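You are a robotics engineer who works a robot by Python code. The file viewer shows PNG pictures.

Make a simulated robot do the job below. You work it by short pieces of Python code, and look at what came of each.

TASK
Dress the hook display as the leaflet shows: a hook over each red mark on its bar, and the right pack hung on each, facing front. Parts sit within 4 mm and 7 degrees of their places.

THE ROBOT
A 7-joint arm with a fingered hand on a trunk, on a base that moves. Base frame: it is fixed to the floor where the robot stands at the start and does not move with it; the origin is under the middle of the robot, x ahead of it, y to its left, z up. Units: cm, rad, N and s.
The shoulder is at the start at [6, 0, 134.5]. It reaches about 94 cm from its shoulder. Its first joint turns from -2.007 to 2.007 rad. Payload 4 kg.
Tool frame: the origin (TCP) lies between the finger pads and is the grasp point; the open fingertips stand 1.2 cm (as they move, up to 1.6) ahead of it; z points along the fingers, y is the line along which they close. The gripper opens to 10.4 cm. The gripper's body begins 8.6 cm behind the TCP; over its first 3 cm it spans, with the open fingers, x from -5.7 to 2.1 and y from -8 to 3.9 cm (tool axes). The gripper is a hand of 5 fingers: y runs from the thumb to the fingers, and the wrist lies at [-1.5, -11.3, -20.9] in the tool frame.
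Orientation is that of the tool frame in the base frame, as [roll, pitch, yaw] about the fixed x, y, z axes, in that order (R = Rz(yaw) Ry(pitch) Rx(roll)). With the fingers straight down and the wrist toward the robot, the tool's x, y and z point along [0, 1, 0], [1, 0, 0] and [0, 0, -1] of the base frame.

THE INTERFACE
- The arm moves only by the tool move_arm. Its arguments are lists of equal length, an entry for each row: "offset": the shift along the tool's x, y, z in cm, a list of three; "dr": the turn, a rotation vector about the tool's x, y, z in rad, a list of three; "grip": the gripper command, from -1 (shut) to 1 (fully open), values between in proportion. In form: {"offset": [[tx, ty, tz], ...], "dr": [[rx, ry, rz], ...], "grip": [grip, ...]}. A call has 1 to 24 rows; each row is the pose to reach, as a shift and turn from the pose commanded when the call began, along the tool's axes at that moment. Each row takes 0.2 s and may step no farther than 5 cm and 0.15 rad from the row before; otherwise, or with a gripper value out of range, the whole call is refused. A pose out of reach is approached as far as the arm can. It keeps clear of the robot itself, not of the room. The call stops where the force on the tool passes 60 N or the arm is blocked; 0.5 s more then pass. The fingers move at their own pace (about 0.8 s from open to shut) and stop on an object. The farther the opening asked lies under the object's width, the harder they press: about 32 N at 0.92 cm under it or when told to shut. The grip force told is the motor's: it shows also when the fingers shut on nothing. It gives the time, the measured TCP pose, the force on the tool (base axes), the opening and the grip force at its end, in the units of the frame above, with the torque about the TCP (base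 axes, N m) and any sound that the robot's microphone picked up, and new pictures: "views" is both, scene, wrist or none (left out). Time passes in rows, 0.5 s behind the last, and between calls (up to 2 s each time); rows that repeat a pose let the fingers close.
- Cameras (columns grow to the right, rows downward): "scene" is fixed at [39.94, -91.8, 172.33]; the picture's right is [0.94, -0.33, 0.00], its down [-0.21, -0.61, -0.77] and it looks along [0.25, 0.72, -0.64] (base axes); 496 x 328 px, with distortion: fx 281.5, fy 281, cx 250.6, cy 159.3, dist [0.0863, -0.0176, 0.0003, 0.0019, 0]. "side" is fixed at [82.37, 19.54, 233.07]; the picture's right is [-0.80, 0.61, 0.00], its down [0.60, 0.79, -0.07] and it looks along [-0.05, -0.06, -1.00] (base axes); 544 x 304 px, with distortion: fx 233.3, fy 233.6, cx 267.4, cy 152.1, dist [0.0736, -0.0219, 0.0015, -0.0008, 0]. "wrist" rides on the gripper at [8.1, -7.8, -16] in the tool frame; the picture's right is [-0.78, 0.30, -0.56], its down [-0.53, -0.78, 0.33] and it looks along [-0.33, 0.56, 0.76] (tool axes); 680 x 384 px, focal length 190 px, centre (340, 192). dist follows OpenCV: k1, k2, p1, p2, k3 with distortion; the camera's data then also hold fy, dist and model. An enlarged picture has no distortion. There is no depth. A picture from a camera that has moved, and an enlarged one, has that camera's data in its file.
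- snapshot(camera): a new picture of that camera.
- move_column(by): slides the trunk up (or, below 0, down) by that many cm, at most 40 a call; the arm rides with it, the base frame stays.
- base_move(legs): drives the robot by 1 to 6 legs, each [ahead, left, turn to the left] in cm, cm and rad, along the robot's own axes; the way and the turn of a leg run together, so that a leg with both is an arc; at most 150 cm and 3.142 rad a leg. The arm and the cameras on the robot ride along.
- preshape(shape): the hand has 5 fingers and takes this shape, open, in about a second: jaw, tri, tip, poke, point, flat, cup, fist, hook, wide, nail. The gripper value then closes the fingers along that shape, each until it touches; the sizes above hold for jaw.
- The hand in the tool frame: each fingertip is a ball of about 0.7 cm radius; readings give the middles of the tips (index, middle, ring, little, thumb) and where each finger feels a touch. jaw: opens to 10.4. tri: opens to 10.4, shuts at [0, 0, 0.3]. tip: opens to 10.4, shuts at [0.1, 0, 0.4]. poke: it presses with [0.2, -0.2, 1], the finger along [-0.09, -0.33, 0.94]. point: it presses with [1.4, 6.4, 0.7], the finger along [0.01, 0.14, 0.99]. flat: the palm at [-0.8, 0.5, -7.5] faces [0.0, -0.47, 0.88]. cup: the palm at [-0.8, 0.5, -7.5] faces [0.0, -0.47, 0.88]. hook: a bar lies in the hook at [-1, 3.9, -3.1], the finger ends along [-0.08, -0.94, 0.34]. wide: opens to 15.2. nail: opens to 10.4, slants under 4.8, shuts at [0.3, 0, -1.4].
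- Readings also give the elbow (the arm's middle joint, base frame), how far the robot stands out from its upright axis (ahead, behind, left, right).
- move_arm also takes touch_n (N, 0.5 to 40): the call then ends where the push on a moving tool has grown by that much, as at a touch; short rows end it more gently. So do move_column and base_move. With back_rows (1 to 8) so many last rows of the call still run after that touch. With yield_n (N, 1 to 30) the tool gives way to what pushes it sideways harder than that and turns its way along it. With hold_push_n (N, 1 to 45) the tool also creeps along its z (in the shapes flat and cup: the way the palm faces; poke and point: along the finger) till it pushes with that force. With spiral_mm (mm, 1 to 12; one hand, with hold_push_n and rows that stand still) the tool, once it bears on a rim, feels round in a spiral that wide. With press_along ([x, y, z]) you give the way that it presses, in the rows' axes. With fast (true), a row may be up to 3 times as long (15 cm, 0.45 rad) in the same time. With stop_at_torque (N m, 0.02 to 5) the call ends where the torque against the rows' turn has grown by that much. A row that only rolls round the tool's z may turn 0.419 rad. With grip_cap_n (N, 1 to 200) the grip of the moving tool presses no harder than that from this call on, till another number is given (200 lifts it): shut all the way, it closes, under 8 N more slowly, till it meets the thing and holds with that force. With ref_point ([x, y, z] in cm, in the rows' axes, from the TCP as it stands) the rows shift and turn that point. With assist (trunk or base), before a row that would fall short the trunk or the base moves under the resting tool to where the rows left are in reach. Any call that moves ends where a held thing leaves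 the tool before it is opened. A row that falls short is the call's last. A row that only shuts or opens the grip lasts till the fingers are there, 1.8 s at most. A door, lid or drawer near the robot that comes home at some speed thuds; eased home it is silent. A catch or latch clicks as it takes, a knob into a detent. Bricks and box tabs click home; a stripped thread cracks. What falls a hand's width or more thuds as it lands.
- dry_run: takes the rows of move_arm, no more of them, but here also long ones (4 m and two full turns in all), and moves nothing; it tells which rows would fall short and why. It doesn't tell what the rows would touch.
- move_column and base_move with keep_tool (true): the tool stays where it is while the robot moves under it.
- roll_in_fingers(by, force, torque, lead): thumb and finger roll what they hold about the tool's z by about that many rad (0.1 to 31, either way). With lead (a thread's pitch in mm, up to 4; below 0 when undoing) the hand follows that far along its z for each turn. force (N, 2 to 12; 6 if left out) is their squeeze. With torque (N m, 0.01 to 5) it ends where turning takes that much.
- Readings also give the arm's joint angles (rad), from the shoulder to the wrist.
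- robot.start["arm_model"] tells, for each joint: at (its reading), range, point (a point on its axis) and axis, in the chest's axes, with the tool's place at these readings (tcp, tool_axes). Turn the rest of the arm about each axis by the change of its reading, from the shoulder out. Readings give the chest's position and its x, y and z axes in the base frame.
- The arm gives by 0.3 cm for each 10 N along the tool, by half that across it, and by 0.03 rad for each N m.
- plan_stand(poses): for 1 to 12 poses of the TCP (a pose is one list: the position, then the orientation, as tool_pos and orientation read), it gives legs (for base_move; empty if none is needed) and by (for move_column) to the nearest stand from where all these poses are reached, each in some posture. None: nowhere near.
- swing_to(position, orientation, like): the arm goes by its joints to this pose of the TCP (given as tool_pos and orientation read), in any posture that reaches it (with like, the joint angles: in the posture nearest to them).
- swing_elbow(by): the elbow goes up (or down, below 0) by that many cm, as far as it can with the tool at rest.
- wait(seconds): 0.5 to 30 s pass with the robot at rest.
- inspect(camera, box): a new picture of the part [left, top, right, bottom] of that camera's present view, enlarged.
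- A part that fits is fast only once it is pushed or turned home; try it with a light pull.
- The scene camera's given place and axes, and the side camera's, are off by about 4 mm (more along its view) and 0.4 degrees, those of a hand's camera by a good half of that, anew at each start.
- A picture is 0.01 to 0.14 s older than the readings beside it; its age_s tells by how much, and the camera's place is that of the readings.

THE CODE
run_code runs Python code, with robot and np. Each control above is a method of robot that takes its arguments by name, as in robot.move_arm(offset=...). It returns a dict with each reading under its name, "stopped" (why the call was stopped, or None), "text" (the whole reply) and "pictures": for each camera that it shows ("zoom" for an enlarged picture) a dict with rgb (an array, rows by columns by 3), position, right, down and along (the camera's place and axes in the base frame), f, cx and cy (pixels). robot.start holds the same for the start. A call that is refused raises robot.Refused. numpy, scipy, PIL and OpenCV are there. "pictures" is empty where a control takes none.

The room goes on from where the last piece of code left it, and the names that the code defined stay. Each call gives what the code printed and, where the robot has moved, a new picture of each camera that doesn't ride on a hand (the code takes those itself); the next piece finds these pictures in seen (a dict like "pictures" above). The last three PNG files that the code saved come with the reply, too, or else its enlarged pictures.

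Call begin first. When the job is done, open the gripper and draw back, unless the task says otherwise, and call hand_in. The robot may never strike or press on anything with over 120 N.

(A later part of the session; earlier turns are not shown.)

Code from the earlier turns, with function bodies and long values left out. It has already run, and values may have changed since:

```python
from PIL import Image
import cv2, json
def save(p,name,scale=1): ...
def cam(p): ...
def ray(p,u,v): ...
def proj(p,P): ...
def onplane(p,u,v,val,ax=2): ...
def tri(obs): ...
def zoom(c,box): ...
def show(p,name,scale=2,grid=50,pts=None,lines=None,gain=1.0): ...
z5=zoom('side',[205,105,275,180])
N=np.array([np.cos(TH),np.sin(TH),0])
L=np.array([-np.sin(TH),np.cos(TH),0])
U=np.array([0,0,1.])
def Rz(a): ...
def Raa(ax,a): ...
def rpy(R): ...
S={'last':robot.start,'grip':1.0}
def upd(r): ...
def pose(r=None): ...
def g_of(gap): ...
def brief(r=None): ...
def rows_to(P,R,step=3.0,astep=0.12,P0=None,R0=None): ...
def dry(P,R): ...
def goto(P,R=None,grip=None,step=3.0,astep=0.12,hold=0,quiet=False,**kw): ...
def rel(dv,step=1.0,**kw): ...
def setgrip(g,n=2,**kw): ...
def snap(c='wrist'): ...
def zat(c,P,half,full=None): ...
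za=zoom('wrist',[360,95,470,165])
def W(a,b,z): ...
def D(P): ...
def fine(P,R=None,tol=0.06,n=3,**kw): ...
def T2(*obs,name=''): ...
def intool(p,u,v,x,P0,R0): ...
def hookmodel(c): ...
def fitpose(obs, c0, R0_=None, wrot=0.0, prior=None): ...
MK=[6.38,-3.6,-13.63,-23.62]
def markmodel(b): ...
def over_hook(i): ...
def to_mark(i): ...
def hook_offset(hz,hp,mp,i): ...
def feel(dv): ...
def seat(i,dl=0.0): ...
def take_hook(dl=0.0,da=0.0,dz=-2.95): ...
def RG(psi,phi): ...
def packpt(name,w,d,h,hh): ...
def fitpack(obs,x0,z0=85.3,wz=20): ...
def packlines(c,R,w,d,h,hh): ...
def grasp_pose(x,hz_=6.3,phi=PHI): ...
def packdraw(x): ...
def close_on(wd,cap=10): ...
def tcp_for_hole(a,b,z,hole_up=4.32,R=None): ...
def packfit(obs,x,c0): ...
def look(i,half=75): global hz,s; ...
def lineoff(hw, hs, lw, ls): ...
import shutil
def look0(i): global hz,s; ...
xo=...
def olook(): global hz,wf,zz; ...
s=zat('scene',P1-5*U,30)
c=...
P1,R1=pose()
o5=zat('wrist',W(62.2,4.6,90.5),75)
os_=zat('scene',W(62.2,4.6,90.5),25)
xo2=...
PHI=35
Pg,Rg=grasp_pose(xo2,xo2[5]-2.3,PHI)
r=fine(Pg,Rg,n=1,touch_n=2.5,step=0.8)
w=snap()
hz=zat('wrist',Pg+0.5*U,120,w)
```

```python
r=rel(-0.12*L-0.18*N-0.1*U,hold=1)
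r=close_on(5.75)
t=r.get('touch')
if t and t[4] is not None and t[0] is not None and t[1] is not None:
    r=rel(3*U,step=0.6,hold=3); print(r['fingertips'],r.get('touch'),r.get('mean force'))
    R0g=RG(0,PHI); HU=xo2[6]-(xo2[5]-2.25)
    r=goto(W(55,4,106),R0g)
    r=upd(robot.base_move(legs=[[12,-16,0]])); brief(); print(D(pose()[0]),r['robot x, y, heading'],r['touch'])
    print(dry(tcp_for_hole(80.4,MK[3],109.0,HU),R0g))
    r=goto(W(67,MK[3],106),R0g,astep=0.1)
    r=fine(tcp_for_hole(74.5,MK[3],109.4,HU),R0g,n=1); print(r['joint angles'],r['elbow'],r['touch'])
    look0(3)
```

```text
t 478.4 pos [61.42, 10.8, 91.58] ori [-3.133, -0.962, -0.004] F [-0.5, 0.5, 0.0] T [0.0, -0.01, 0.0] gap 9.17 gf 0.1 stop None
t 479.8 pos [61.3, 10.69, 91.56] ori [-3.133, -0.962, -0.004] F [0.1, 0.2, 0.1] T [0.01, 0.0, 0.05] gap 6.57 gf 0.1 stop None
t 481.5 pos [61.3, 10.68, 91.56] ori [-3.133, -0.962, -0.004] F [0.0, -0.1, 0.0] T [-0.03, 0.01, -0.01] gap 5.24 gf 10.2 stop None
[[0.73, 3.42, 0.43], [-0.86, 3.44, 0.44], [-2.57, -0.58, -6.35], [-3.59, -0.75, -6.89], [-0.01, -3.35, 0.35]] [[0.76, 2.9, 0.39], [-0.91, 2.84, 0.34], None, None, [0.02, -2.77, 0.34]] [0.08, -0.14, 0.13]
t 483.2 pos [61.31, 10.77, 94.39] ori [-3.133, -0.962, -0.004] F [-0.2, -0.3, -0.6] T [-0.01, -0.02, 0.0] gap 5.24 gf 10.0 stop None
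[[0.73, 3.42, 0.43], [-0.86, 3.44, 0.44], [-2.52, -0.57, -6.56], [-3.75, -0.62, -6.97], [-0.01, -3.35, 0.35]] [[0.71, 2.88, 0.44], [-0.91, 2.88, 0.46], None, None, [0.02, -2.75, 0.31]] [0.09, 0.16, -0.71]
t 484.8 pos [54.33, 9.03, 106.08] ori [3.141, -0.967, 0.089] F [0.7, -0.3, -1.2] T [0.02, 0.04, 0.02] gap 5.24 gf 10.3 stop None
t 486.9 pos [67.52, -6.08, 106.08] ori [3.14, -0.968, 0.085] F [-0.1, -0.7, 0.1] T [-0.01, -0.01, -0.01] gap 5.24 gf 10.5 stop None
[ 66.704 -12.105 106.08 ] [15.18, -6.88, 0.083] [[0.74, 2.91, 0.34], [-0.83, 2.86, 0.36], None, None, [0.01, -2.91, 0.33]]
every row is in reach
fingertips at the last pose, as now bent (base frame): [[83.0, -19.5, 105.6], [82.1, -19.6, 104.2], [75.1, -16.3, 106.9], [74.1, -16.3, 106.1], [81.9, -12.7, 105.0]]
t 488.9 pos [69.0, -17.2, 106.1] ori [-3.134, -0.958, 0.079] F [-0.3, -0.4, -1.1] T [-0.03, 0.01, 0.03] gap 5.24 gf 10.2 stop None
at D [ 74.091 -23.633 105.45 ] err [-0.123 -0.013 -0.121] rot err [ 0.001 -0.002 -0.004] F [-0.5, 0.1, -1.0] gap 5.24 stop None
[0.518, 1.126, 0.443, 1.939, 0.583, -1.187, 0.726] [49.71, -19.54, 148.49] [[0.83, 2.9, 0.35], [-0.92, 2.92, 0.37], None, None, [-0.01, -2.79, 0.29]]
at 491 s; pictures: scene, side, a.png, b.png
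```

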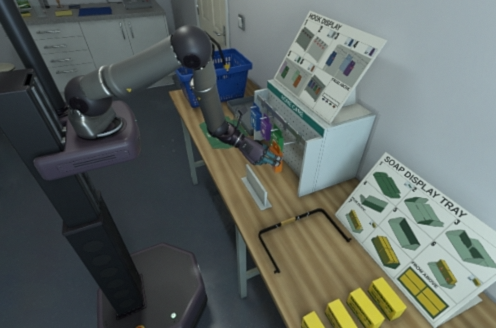

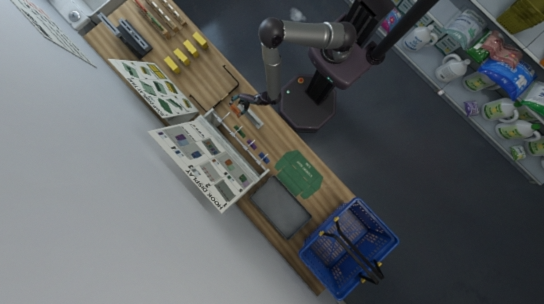

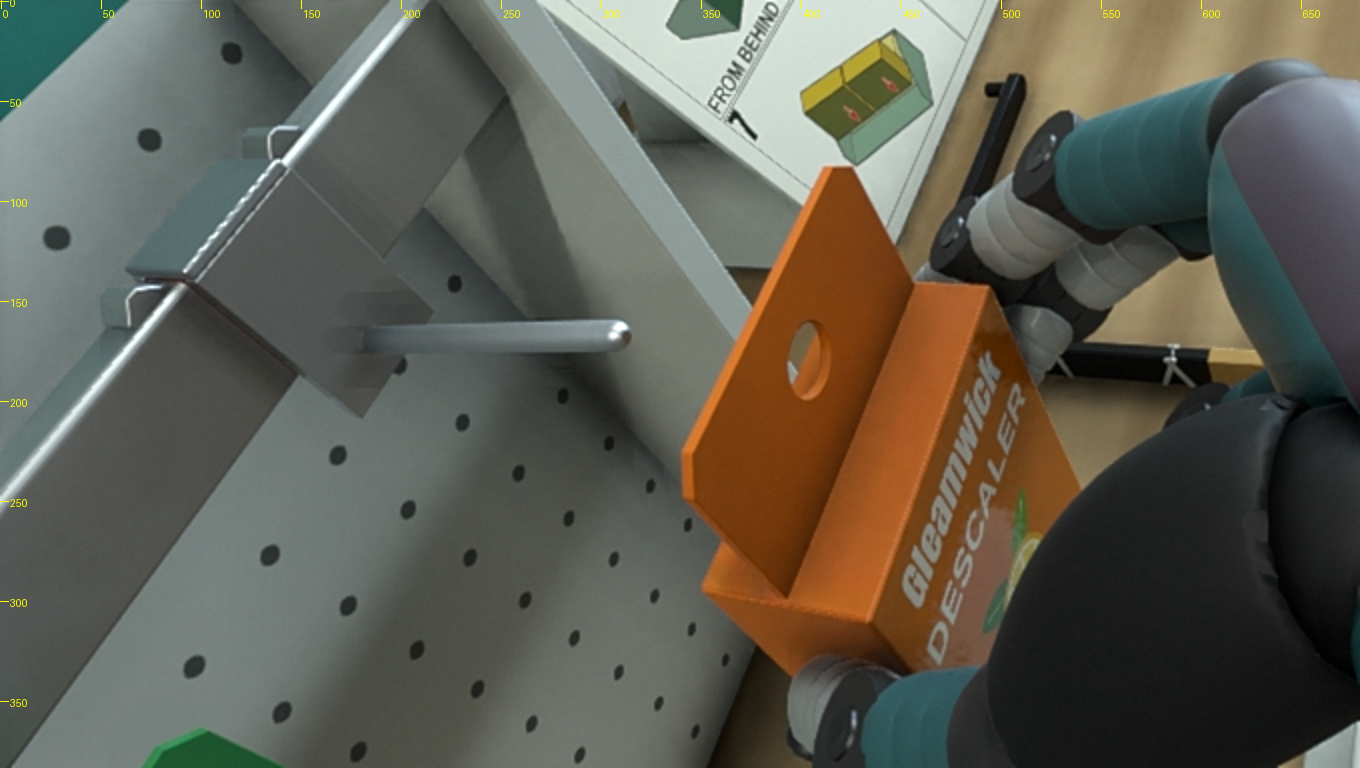

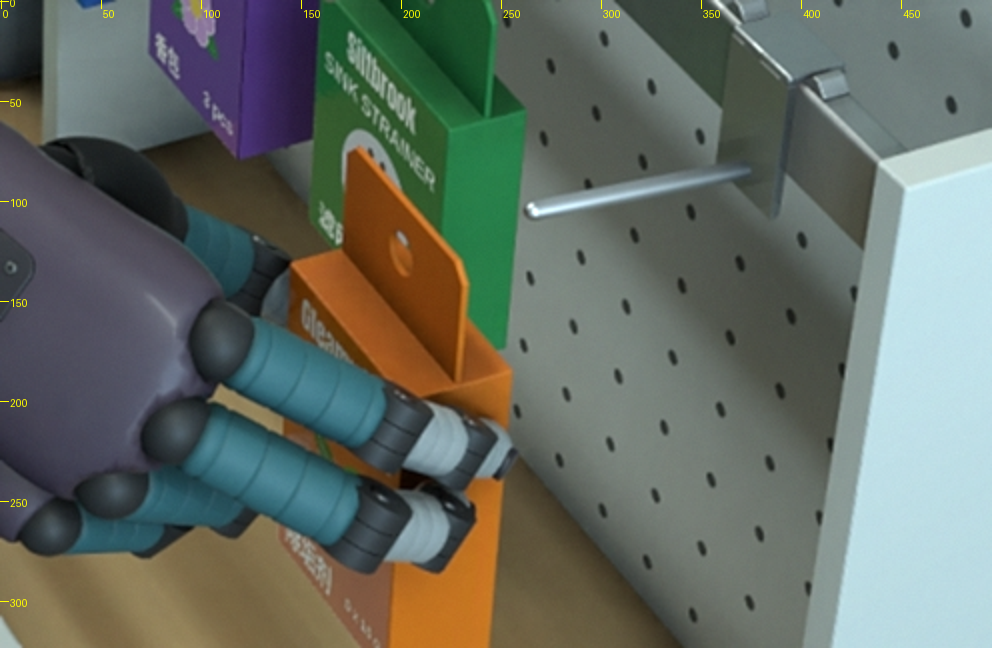

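```python
hole=T2((hz,809,360),(s,401,253),name='hole'); tip=T2((hz,616,335),(s,534,210),name='tip'); root=T2((hz,372,340),(s,748,171),name='root')
dv=D(tip-hole); print('tip-hole',dv)
packfit([(hz,'FLT',870,624),(hz,'FRT',989,286),(hz,'BLT',701,589),(hz,'hole',809,360)],xo2,hole-10.2*U)
r=rel(W(dv[0]-1.0,dv[1],dv[2]+0.1),step=0.6,hold=2)
look(3)
```

```text
hole [ 74.247 -23.708 109.269] [0.119 0.119]
tip [ 77.622 -23.77  109.468] [0.084 0.084]
root [ 83.457 -23.726 108.813] [0.112 0.112]
tip-hole [ 3.375 -0.062  0.199]
c [ 74.673 -23.88   99.046] rot deg [-0.6   -1.285 -0.125] hole [ 74.446 -23.774 109.198] res [ 0.4 -0.6  0.4 -0.1 -0.6  0.  -0.2  0.7]
t 492.7 pos [78.46, -16.94, 105.73] ori [-3.132, -0.963, 0.088] F [0.2, 0.1, -0.4] T [0.02, 0.02, 0.01] gap 5.24 gf 10.1 stop None
at 493 s; pictures: scene, side, a.png, b.png
```

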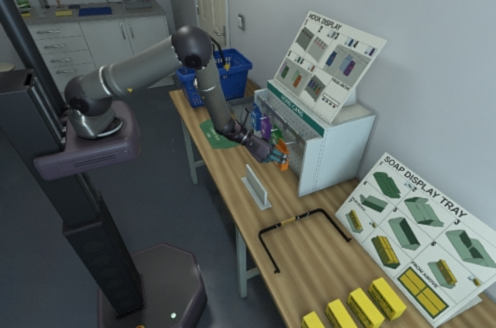

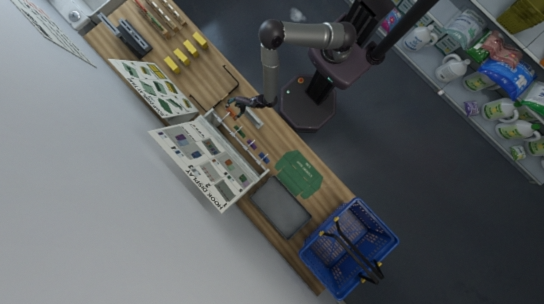

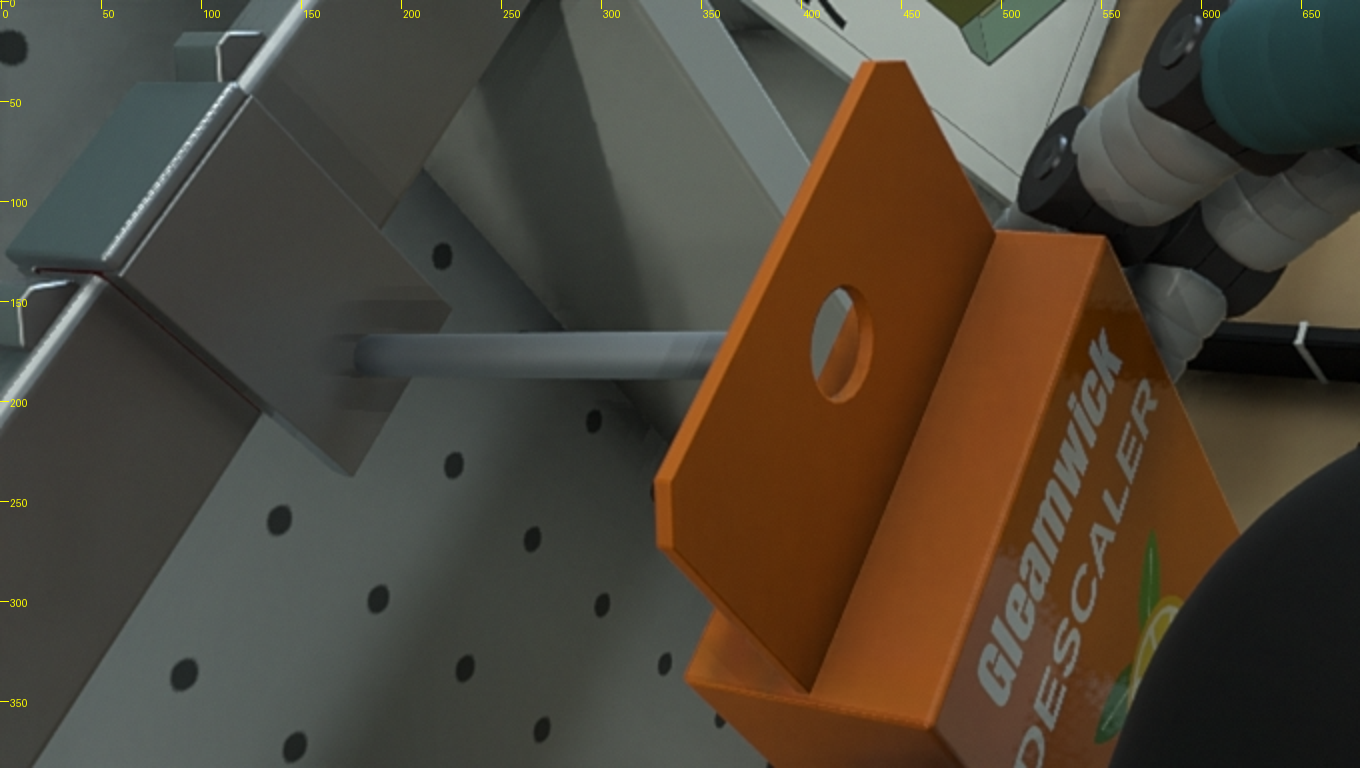

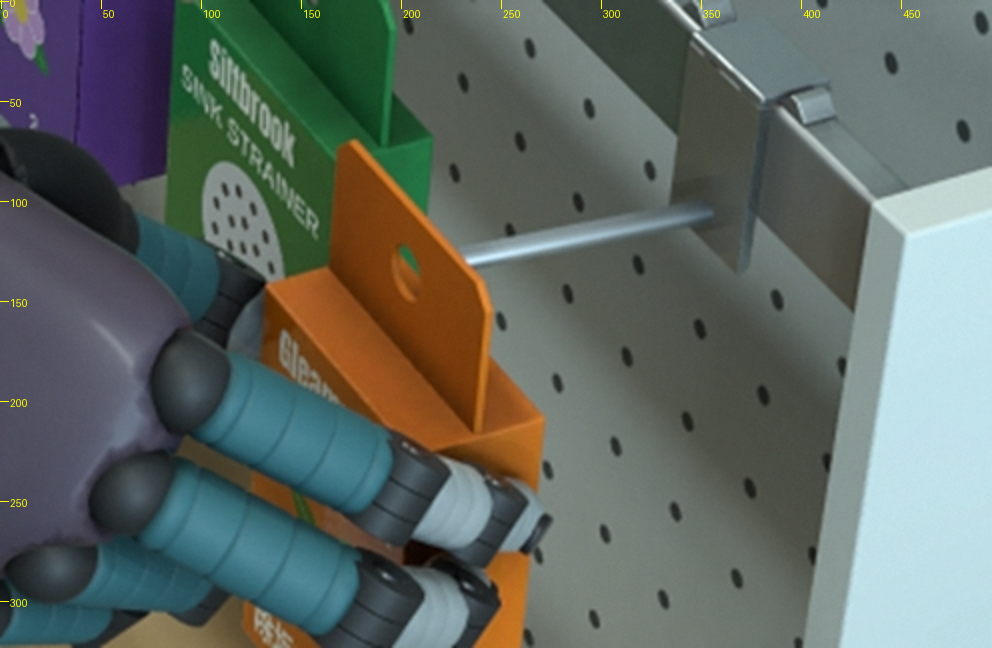

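```python
X,d=lineoff((842,344),(406,273),((360,355),(715,355)),((711,210),(470,255)))
r=rel(d[0]*L+d[1]*U,hold=2)
SL=N-0.105*U
r=rel(1.9*SL,step=0.3,touch_n=1.5,hold=2); print(r.get('mean force'))
if not r['stopped']:
    r=rel(1.7*SL,step=0.3,touch_n=1.5,hold=2); print(r.get('mean force'))
look(3,85)
zz=zat('side',W(79,-21,107),25); show(zz,'c.png',gain=1.4)
```

```text
hole [ 76.828 -23.883 109.553] shift b,z [0.145 0.023]
t 493.4 pos [78.48, -16.8, 105.86] ori [-3.132, -0.963, 0.088] F [0.5, -0.5, -0.1] T [0.01, -0.01, 0.02] gap 5.24 gf 9.8 stop None
t 495.4 pos [80.47, -16.42, 105.6] ori [-3.135, -0.963, 0.091] F [-0.5, -0.2, 0.2] T [0.0, 0.02, 0.02] gap 5.23 gf 10.4 stop None
[-0.3, -0.09, -0.64]
t 497.2 pos [81.89, -16.26, 105.42] ori [-3.135, -0.963, 0.091] F [-0.8, 0.2, -1.1] T [-0.02, -0.01, -0.02] gap 5.25 gf 10.0 stop None
[0.22, -0.2, -0.56]
at 497 s; pictures: scene, side, a.png, b.png, c.png
```

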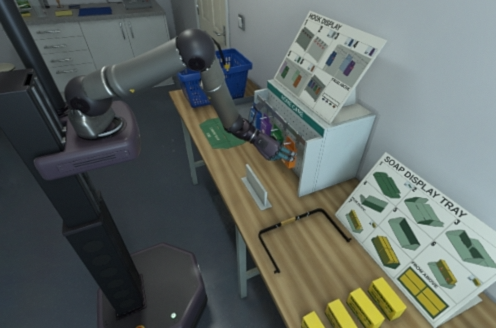

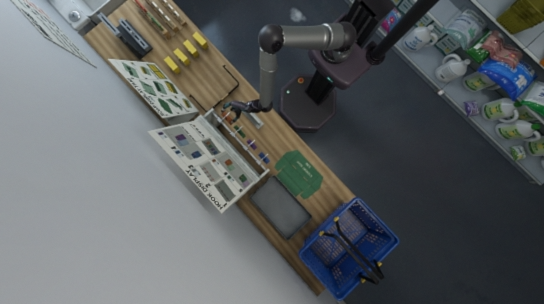

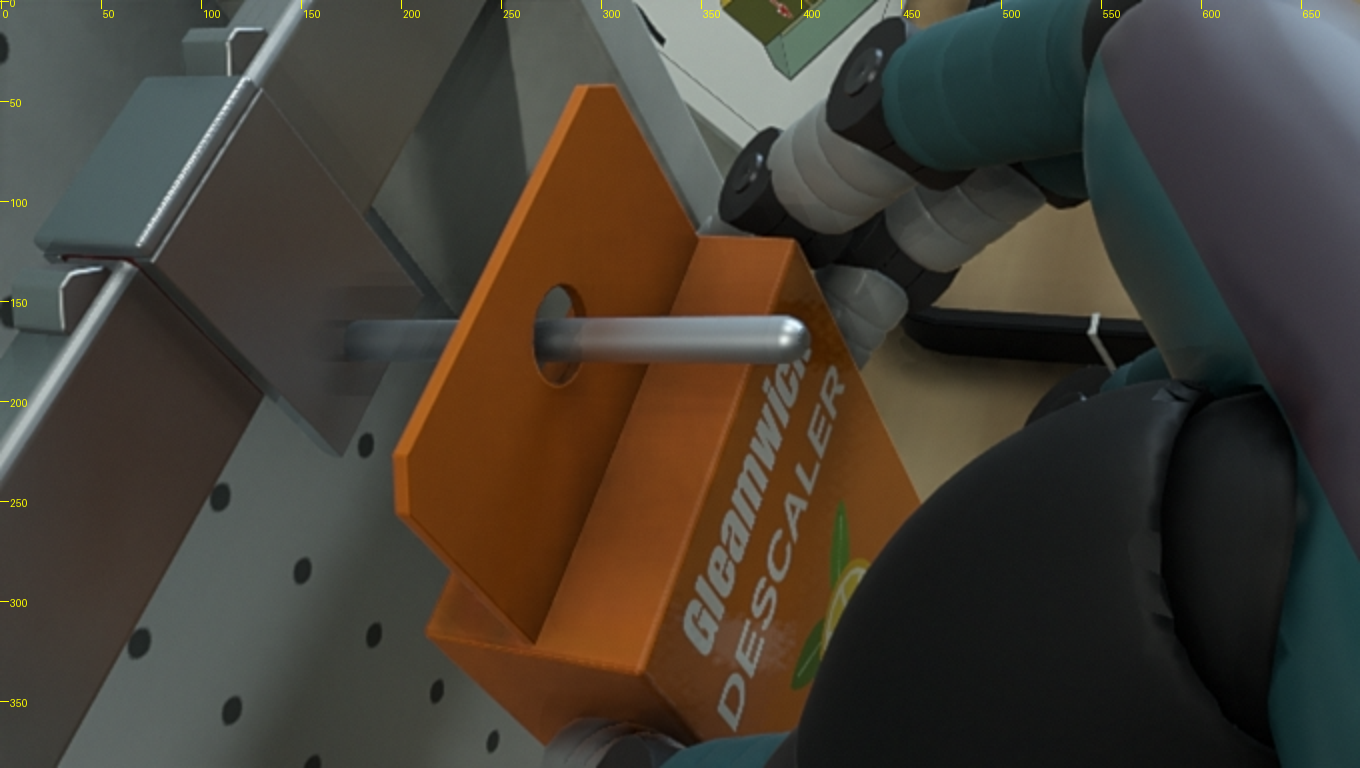

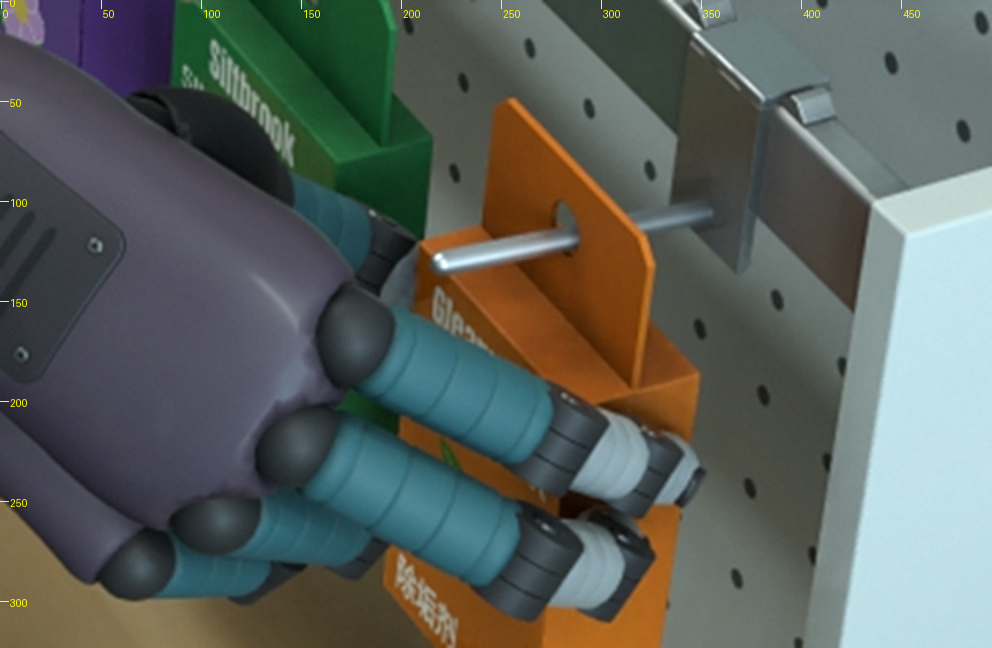

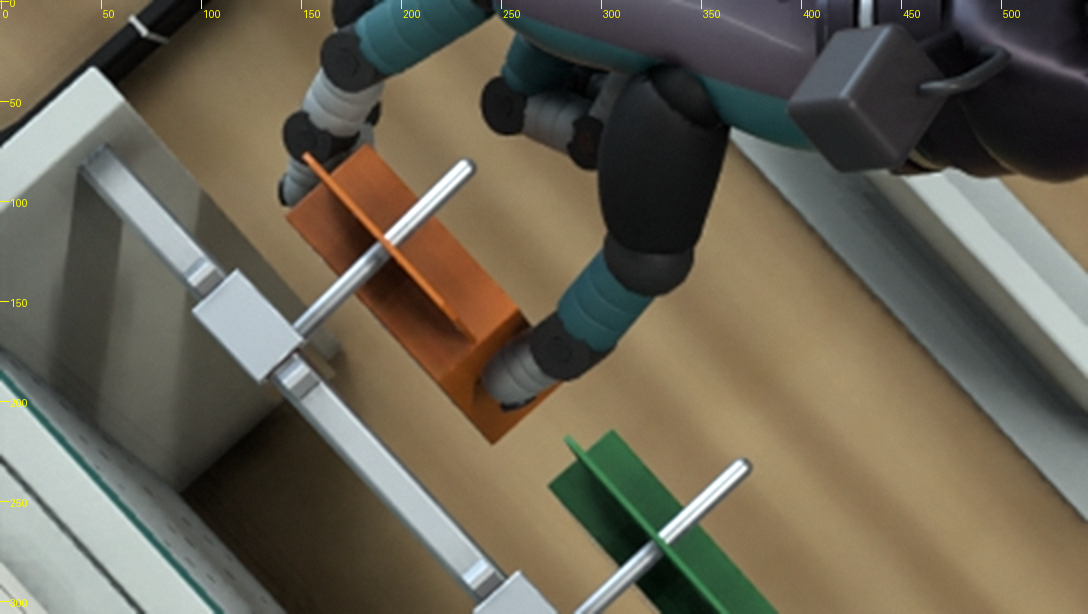

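```python
r=rel(0.08*SL-0.45*U-0.03*L,step=0.1,hold=4); print(r.get('mean force'))
look(3,85); shutil.copy('a.png','c.png')
r=setgrip(g_of(7.0),n=4)
r=rel(-7*N,step=0.75)
r=upd(robot.wait(seconds=1))
hz=zat('wrist',W(80,MK[3],106),110); show(hz,'a.png',gain=1.2)
zz=zat('side',W(80,-19,107),25); show(zz,'b.png',gain=1.4)
```

```text
t 499.1 pos [82.03, -16.47, 105.03] ori [-3.132, -0.963, 0.088] F [0.2, 0.7, -0.8] T [0.02, 0.01, 0.02] gap 5.25 gf 10.8 stop None
[0.26, -0.11, -0.59]
t 500.7 pos [82.02, -16.46, 105.05] ori [-3.132, -0.963, 0.088] F [0.0, 0.0, -0.5] T [-0.02, -0.01, 0.0] gap 7.26 gf 0.2 stop None
t 503.4 pos [75.12, -16.9, 105.06] ori [-3.132, -0.963, 0.088] F [-0.9, 0.5, -0.4] T [0.01, 0.0, 0.01] gap 7.26 gf 0.1 stop None
at 504 s; pictures: scene, side, c.png, a.png, b.png
```

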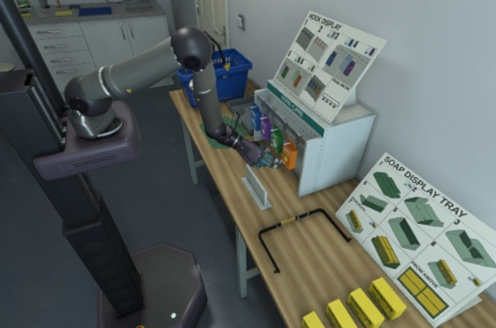

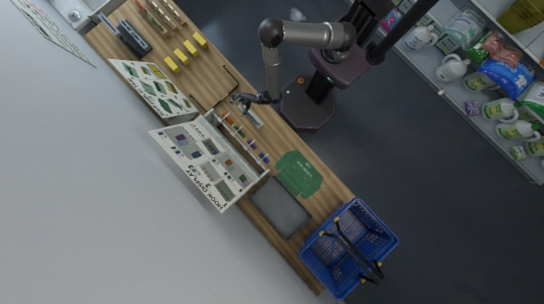

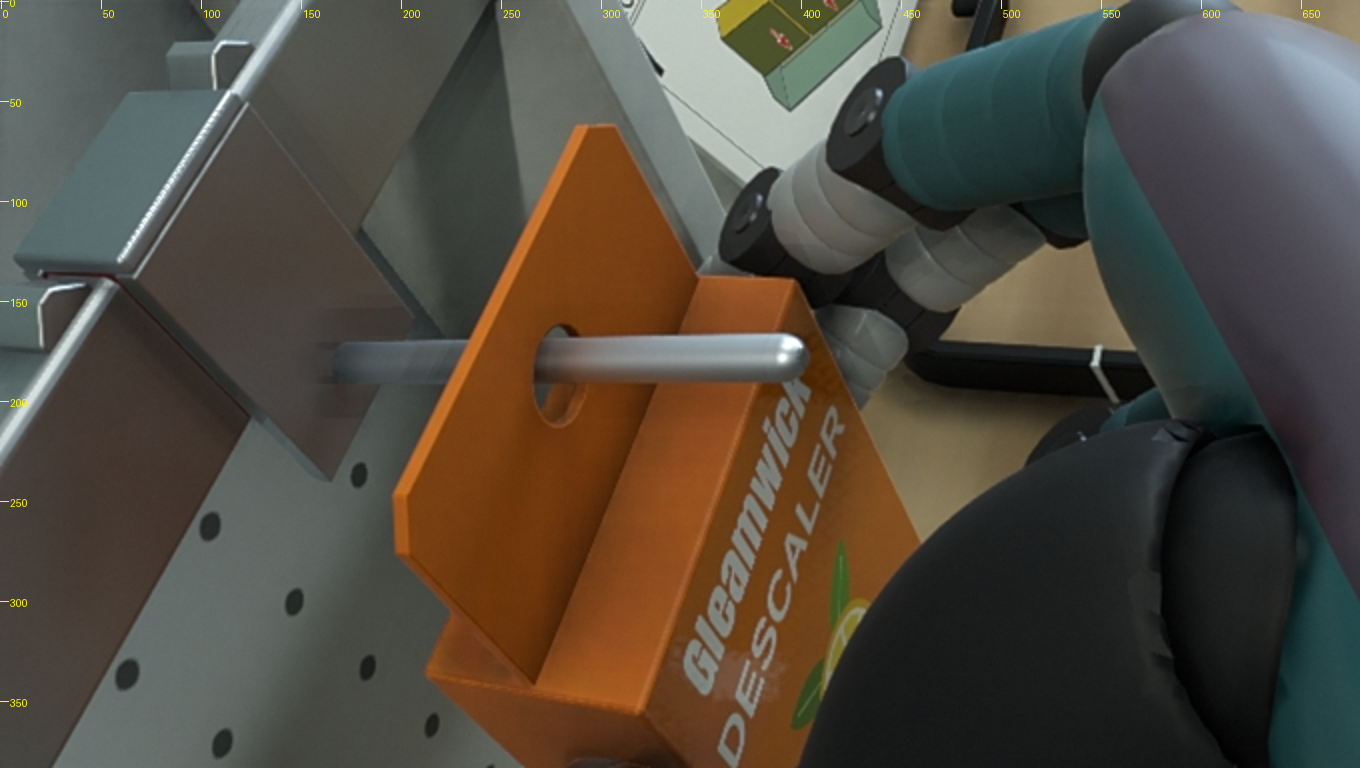

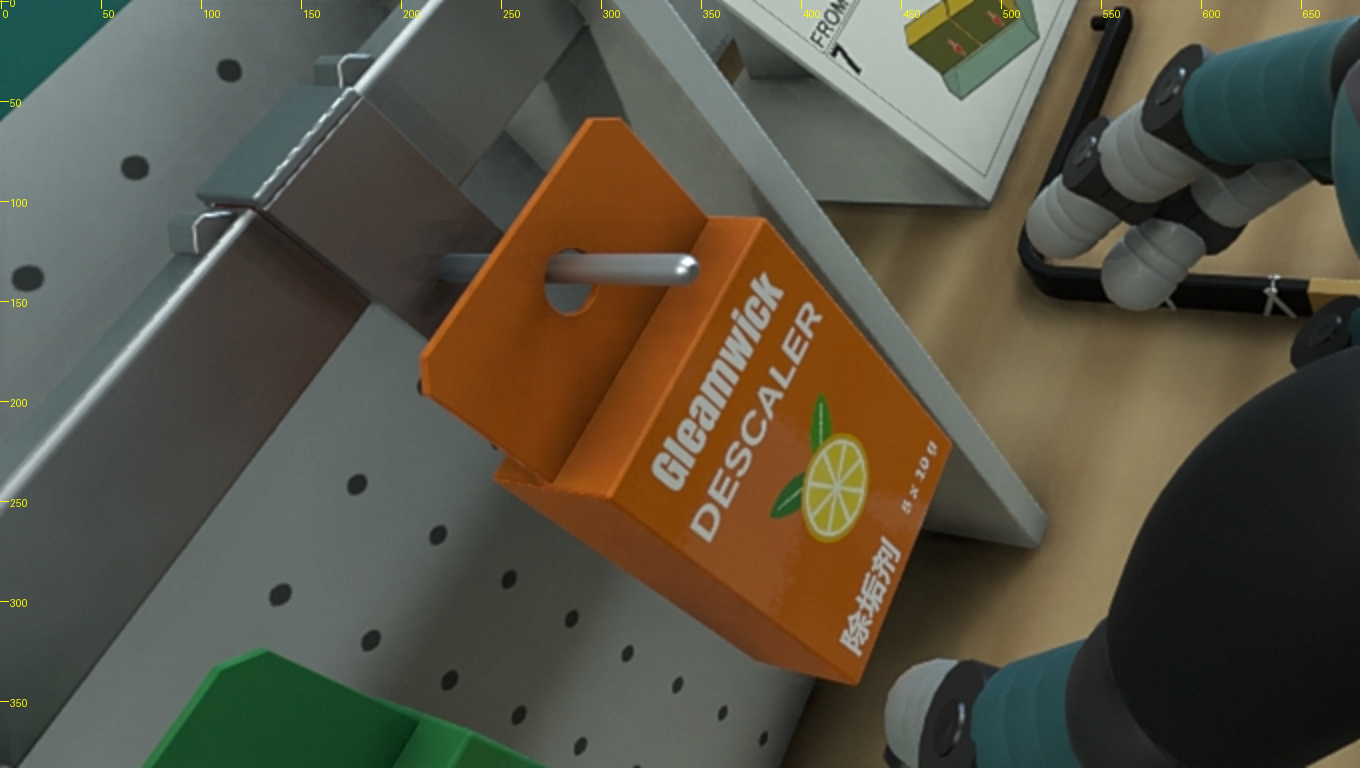

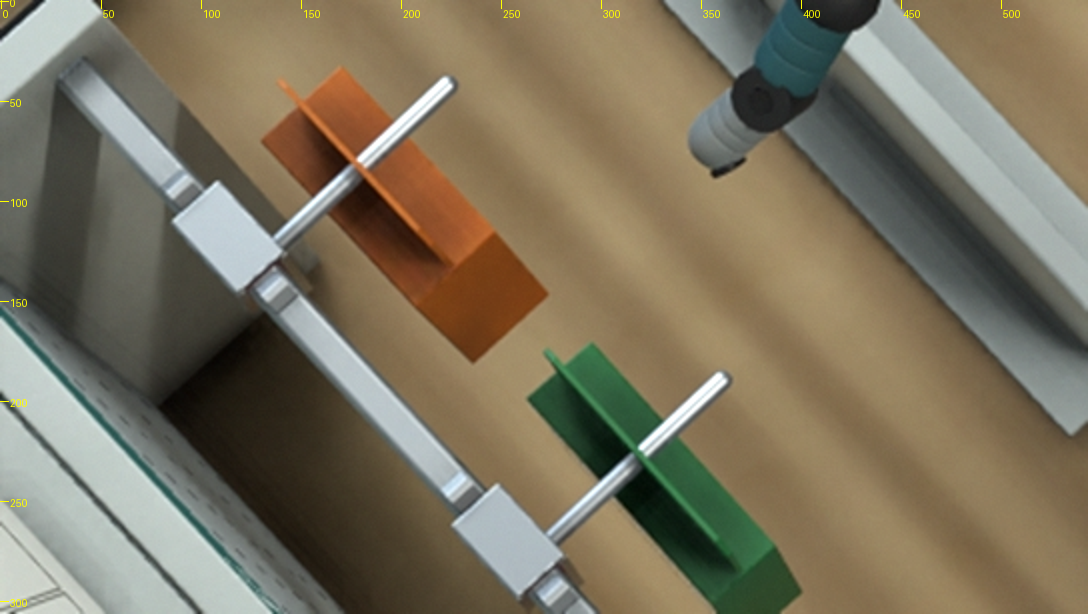

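```python
goto(W(63,-20,112),R0g,quiet=True,grip=1.0)
r=goto(W(58,-22,126),RG(50,40),astep=0.1)
r=upd(robot.wait(seconds=10))
wf=snap()
def ortho(p,O,e1,e2,w,h,ppc):
    xs=(np.arange(int(w*ppc))+.5)/ppc; ys=(np.arange(int(h*ppc))+.5)/ppc
    X,Y=np.meshgrid(xs,ys); Pw=O+X.reshape(-1,1)*e1+Y.reshape(-1,1)*e2
    q=proj(p,Pw).astype(np.float32).reshape(len(ys),len(xs),2)
    return cv2.remap(p['rgb'],q[...,0],q[...,1],cv2.INTER_CUBIC)
sf=snap('side')
rows=[]
for b0 in (12,-8):
    z_=zat('side',W(81,b0-10,109),38,sf); rows.append(ortho(z_,W(87,b0-.6,109.3),-L,-N,20,11,34))
im=np.clip(np.hstack(rows)*1.4,0,255).astype(np.uint8); Image.fromarray(im).save('a.png')
fz=zat('wrist',W(81,-8.6,106),130,wf); show(fz,'b.png',gain=1.2,grid=0)
a0=robot.start['pictures']['side']['rgb']; a1=sf['rgb']
Image.fromarray(np.vstack([a0[:,60:420],a1[:,60:420]])).resize((900,1520),Image.LANCZOS).save('c.png')
```

```text
t 508.8 pos [59.49, -16.36, 125.69] ori [3.129, -0.873, 0.967] F [0.4, 0.3, -0.3] T [-0.02, -0.01, 0.01] gap 9.7 gf 0.0 stop None
at 520 s; pictures: scene, side, a.png, b.png, c.png
```

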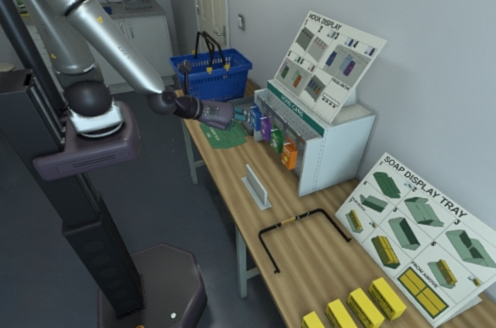

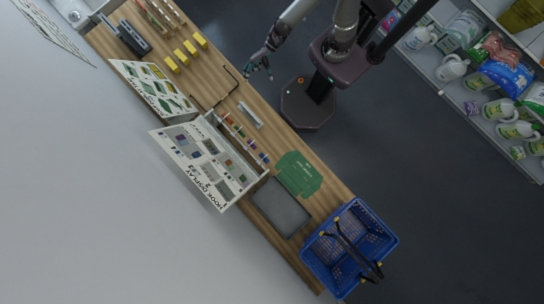

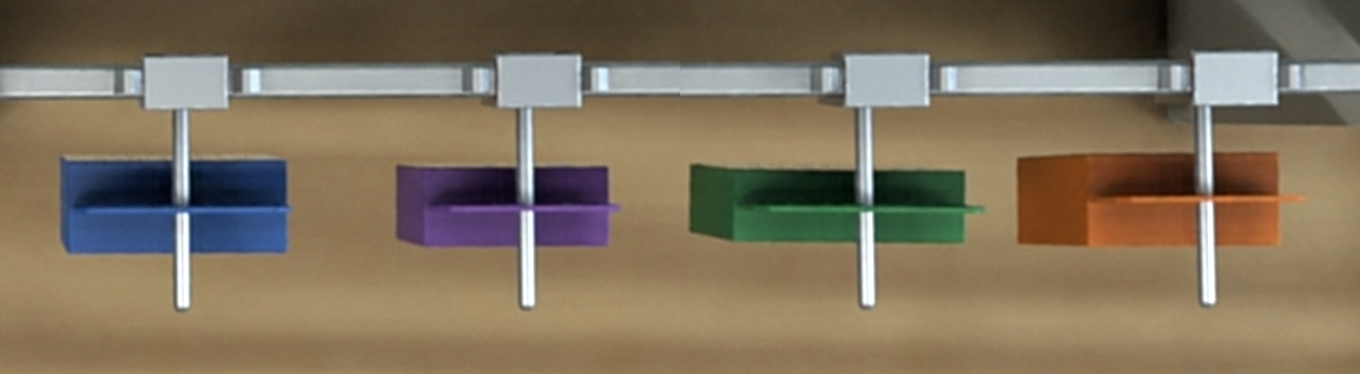

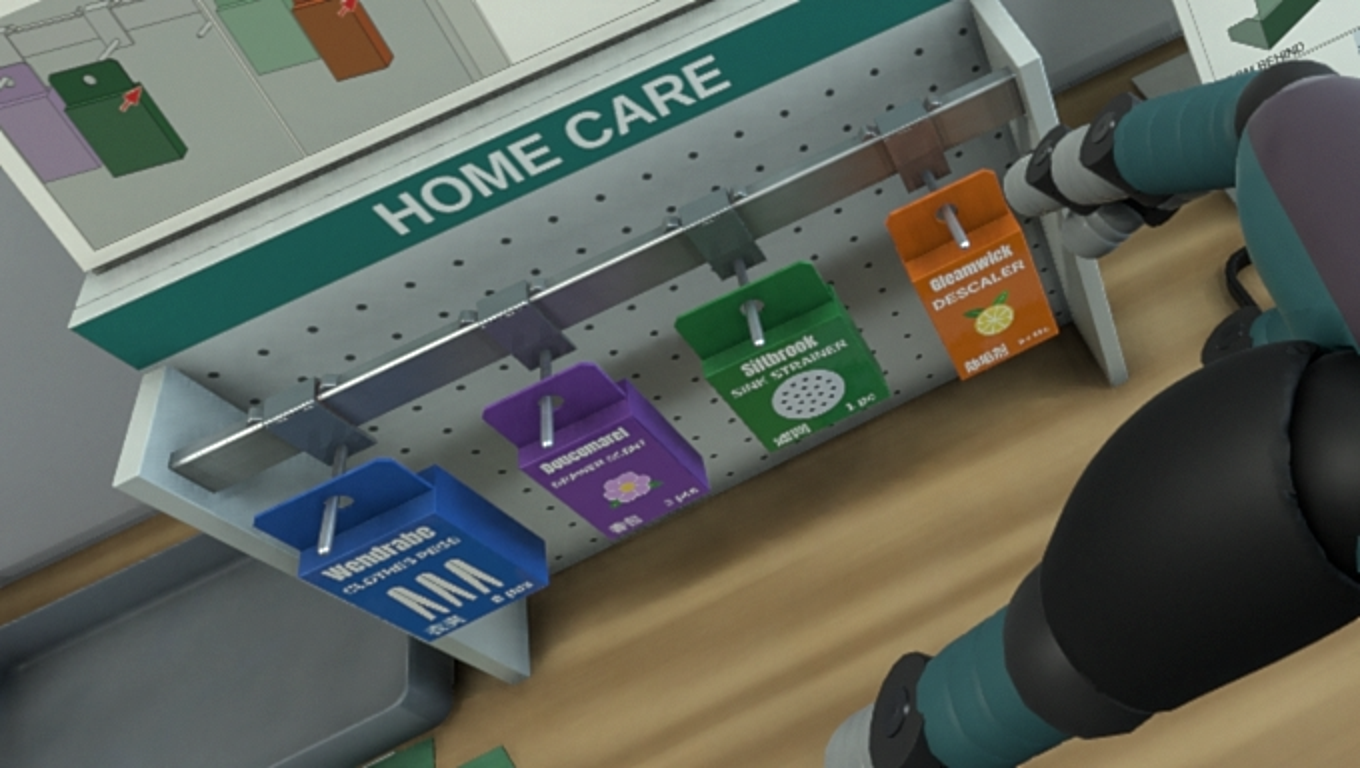

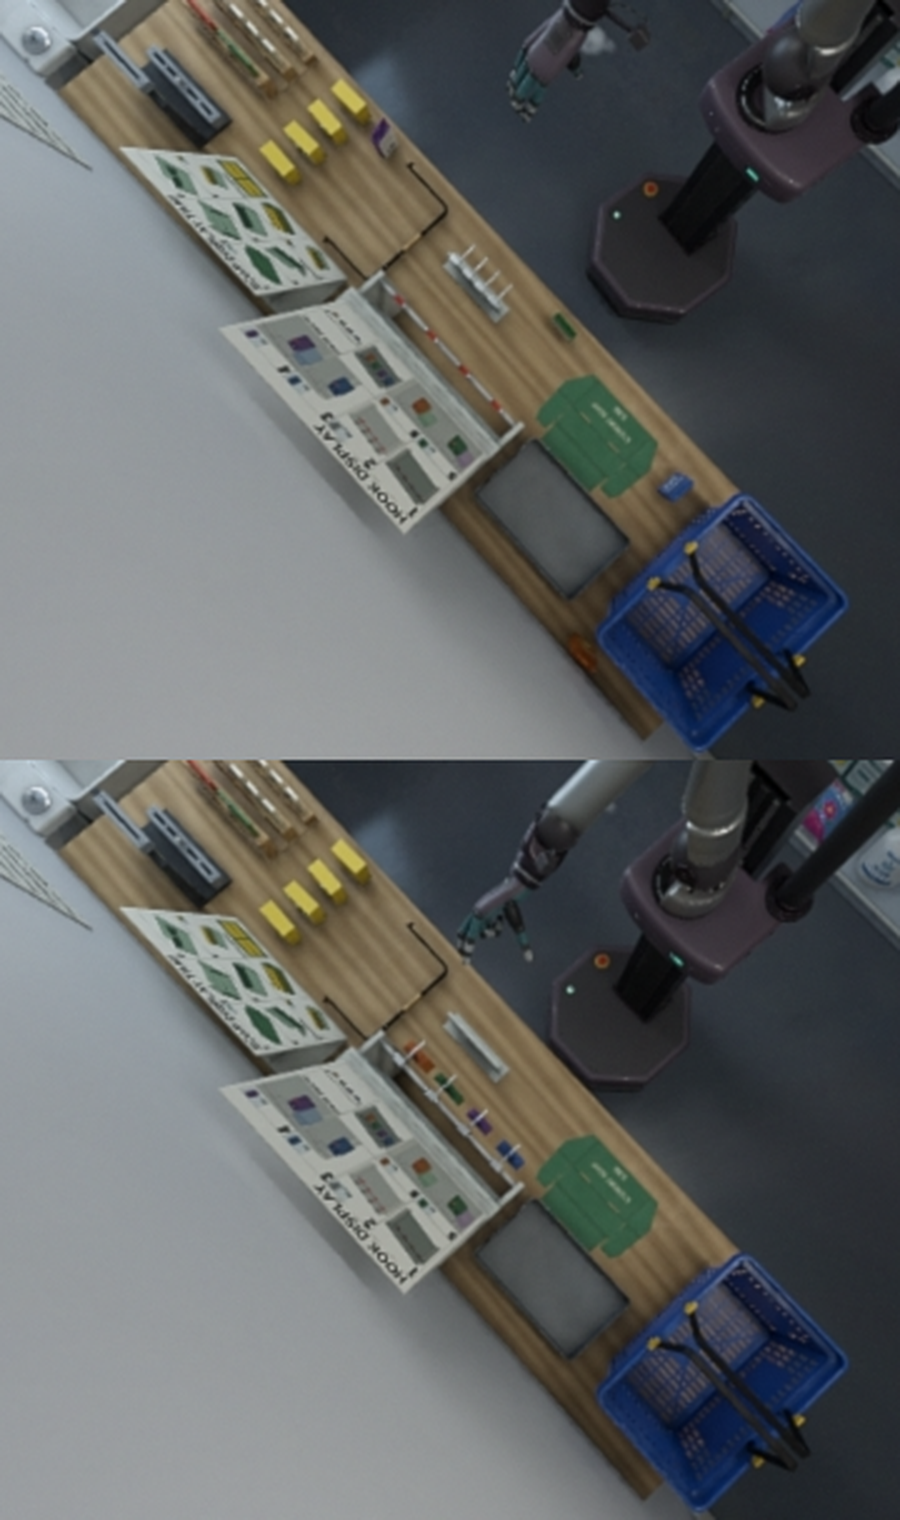

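```python
Pl,res=tri([(za,722/2,535/2),(z5,198/2,205/2)]); print(D(Pl),res)
r=goto(W(74,-22,126),RG(70,45),astep=0.1)
lz=zat('wrist',Pl,55); 
fdir=-L
show(lz,'a.png',grid=50,gain=1.2)
r=goto(W(56,-20,126),RG(60,55),astep=0.1)
print(r['finger_gap'])
```

```text
[ 95.486 -23.736 123.56 ] [0.156 0.156]
t 523.8 pos [75.59, -15.3, 126.08] ori [-3.133, -0.787, 1.31] F [0.6, 0.2, 0.0] T [0.0, -0.04, 0.01] gap 9.7 gf 0.0 stop None
t 526.8 pos [57.71, -15.01, 125.78] ori [-3.14, -0.614, 1.136] F [-0.3, 0.7, 0.1] T [0.0, 0.0, 0.01] gap 9.7 gf 0.0 stop None
9.7
at 527 s; pictures: scene, side, a.png
```

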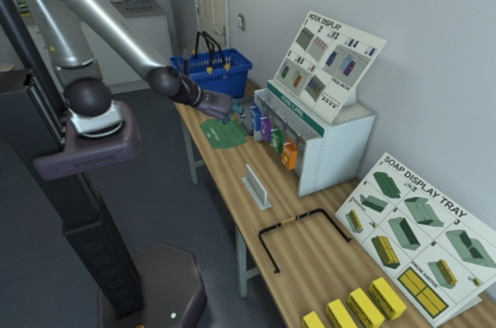

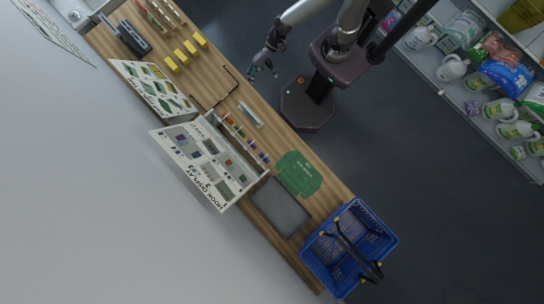

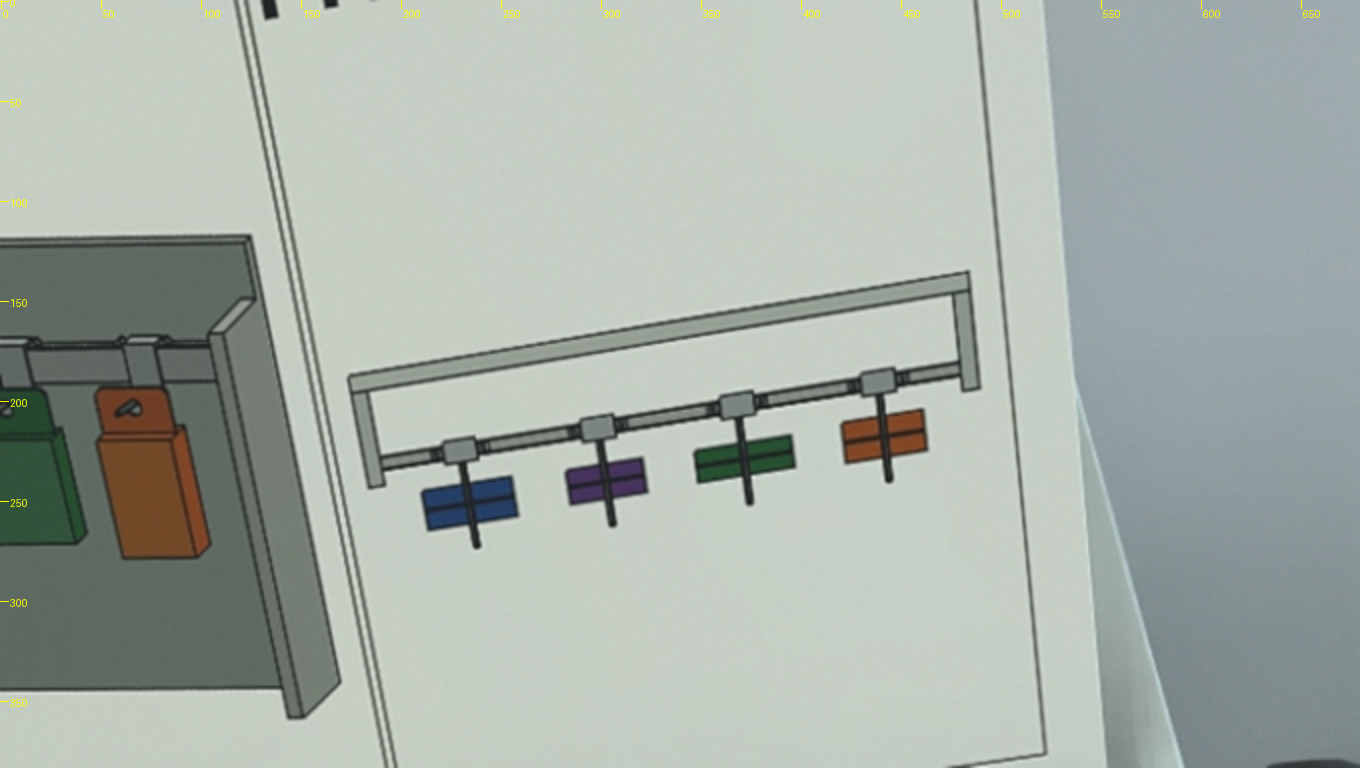

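Request:
hand_in()

```text
Handed in.
```

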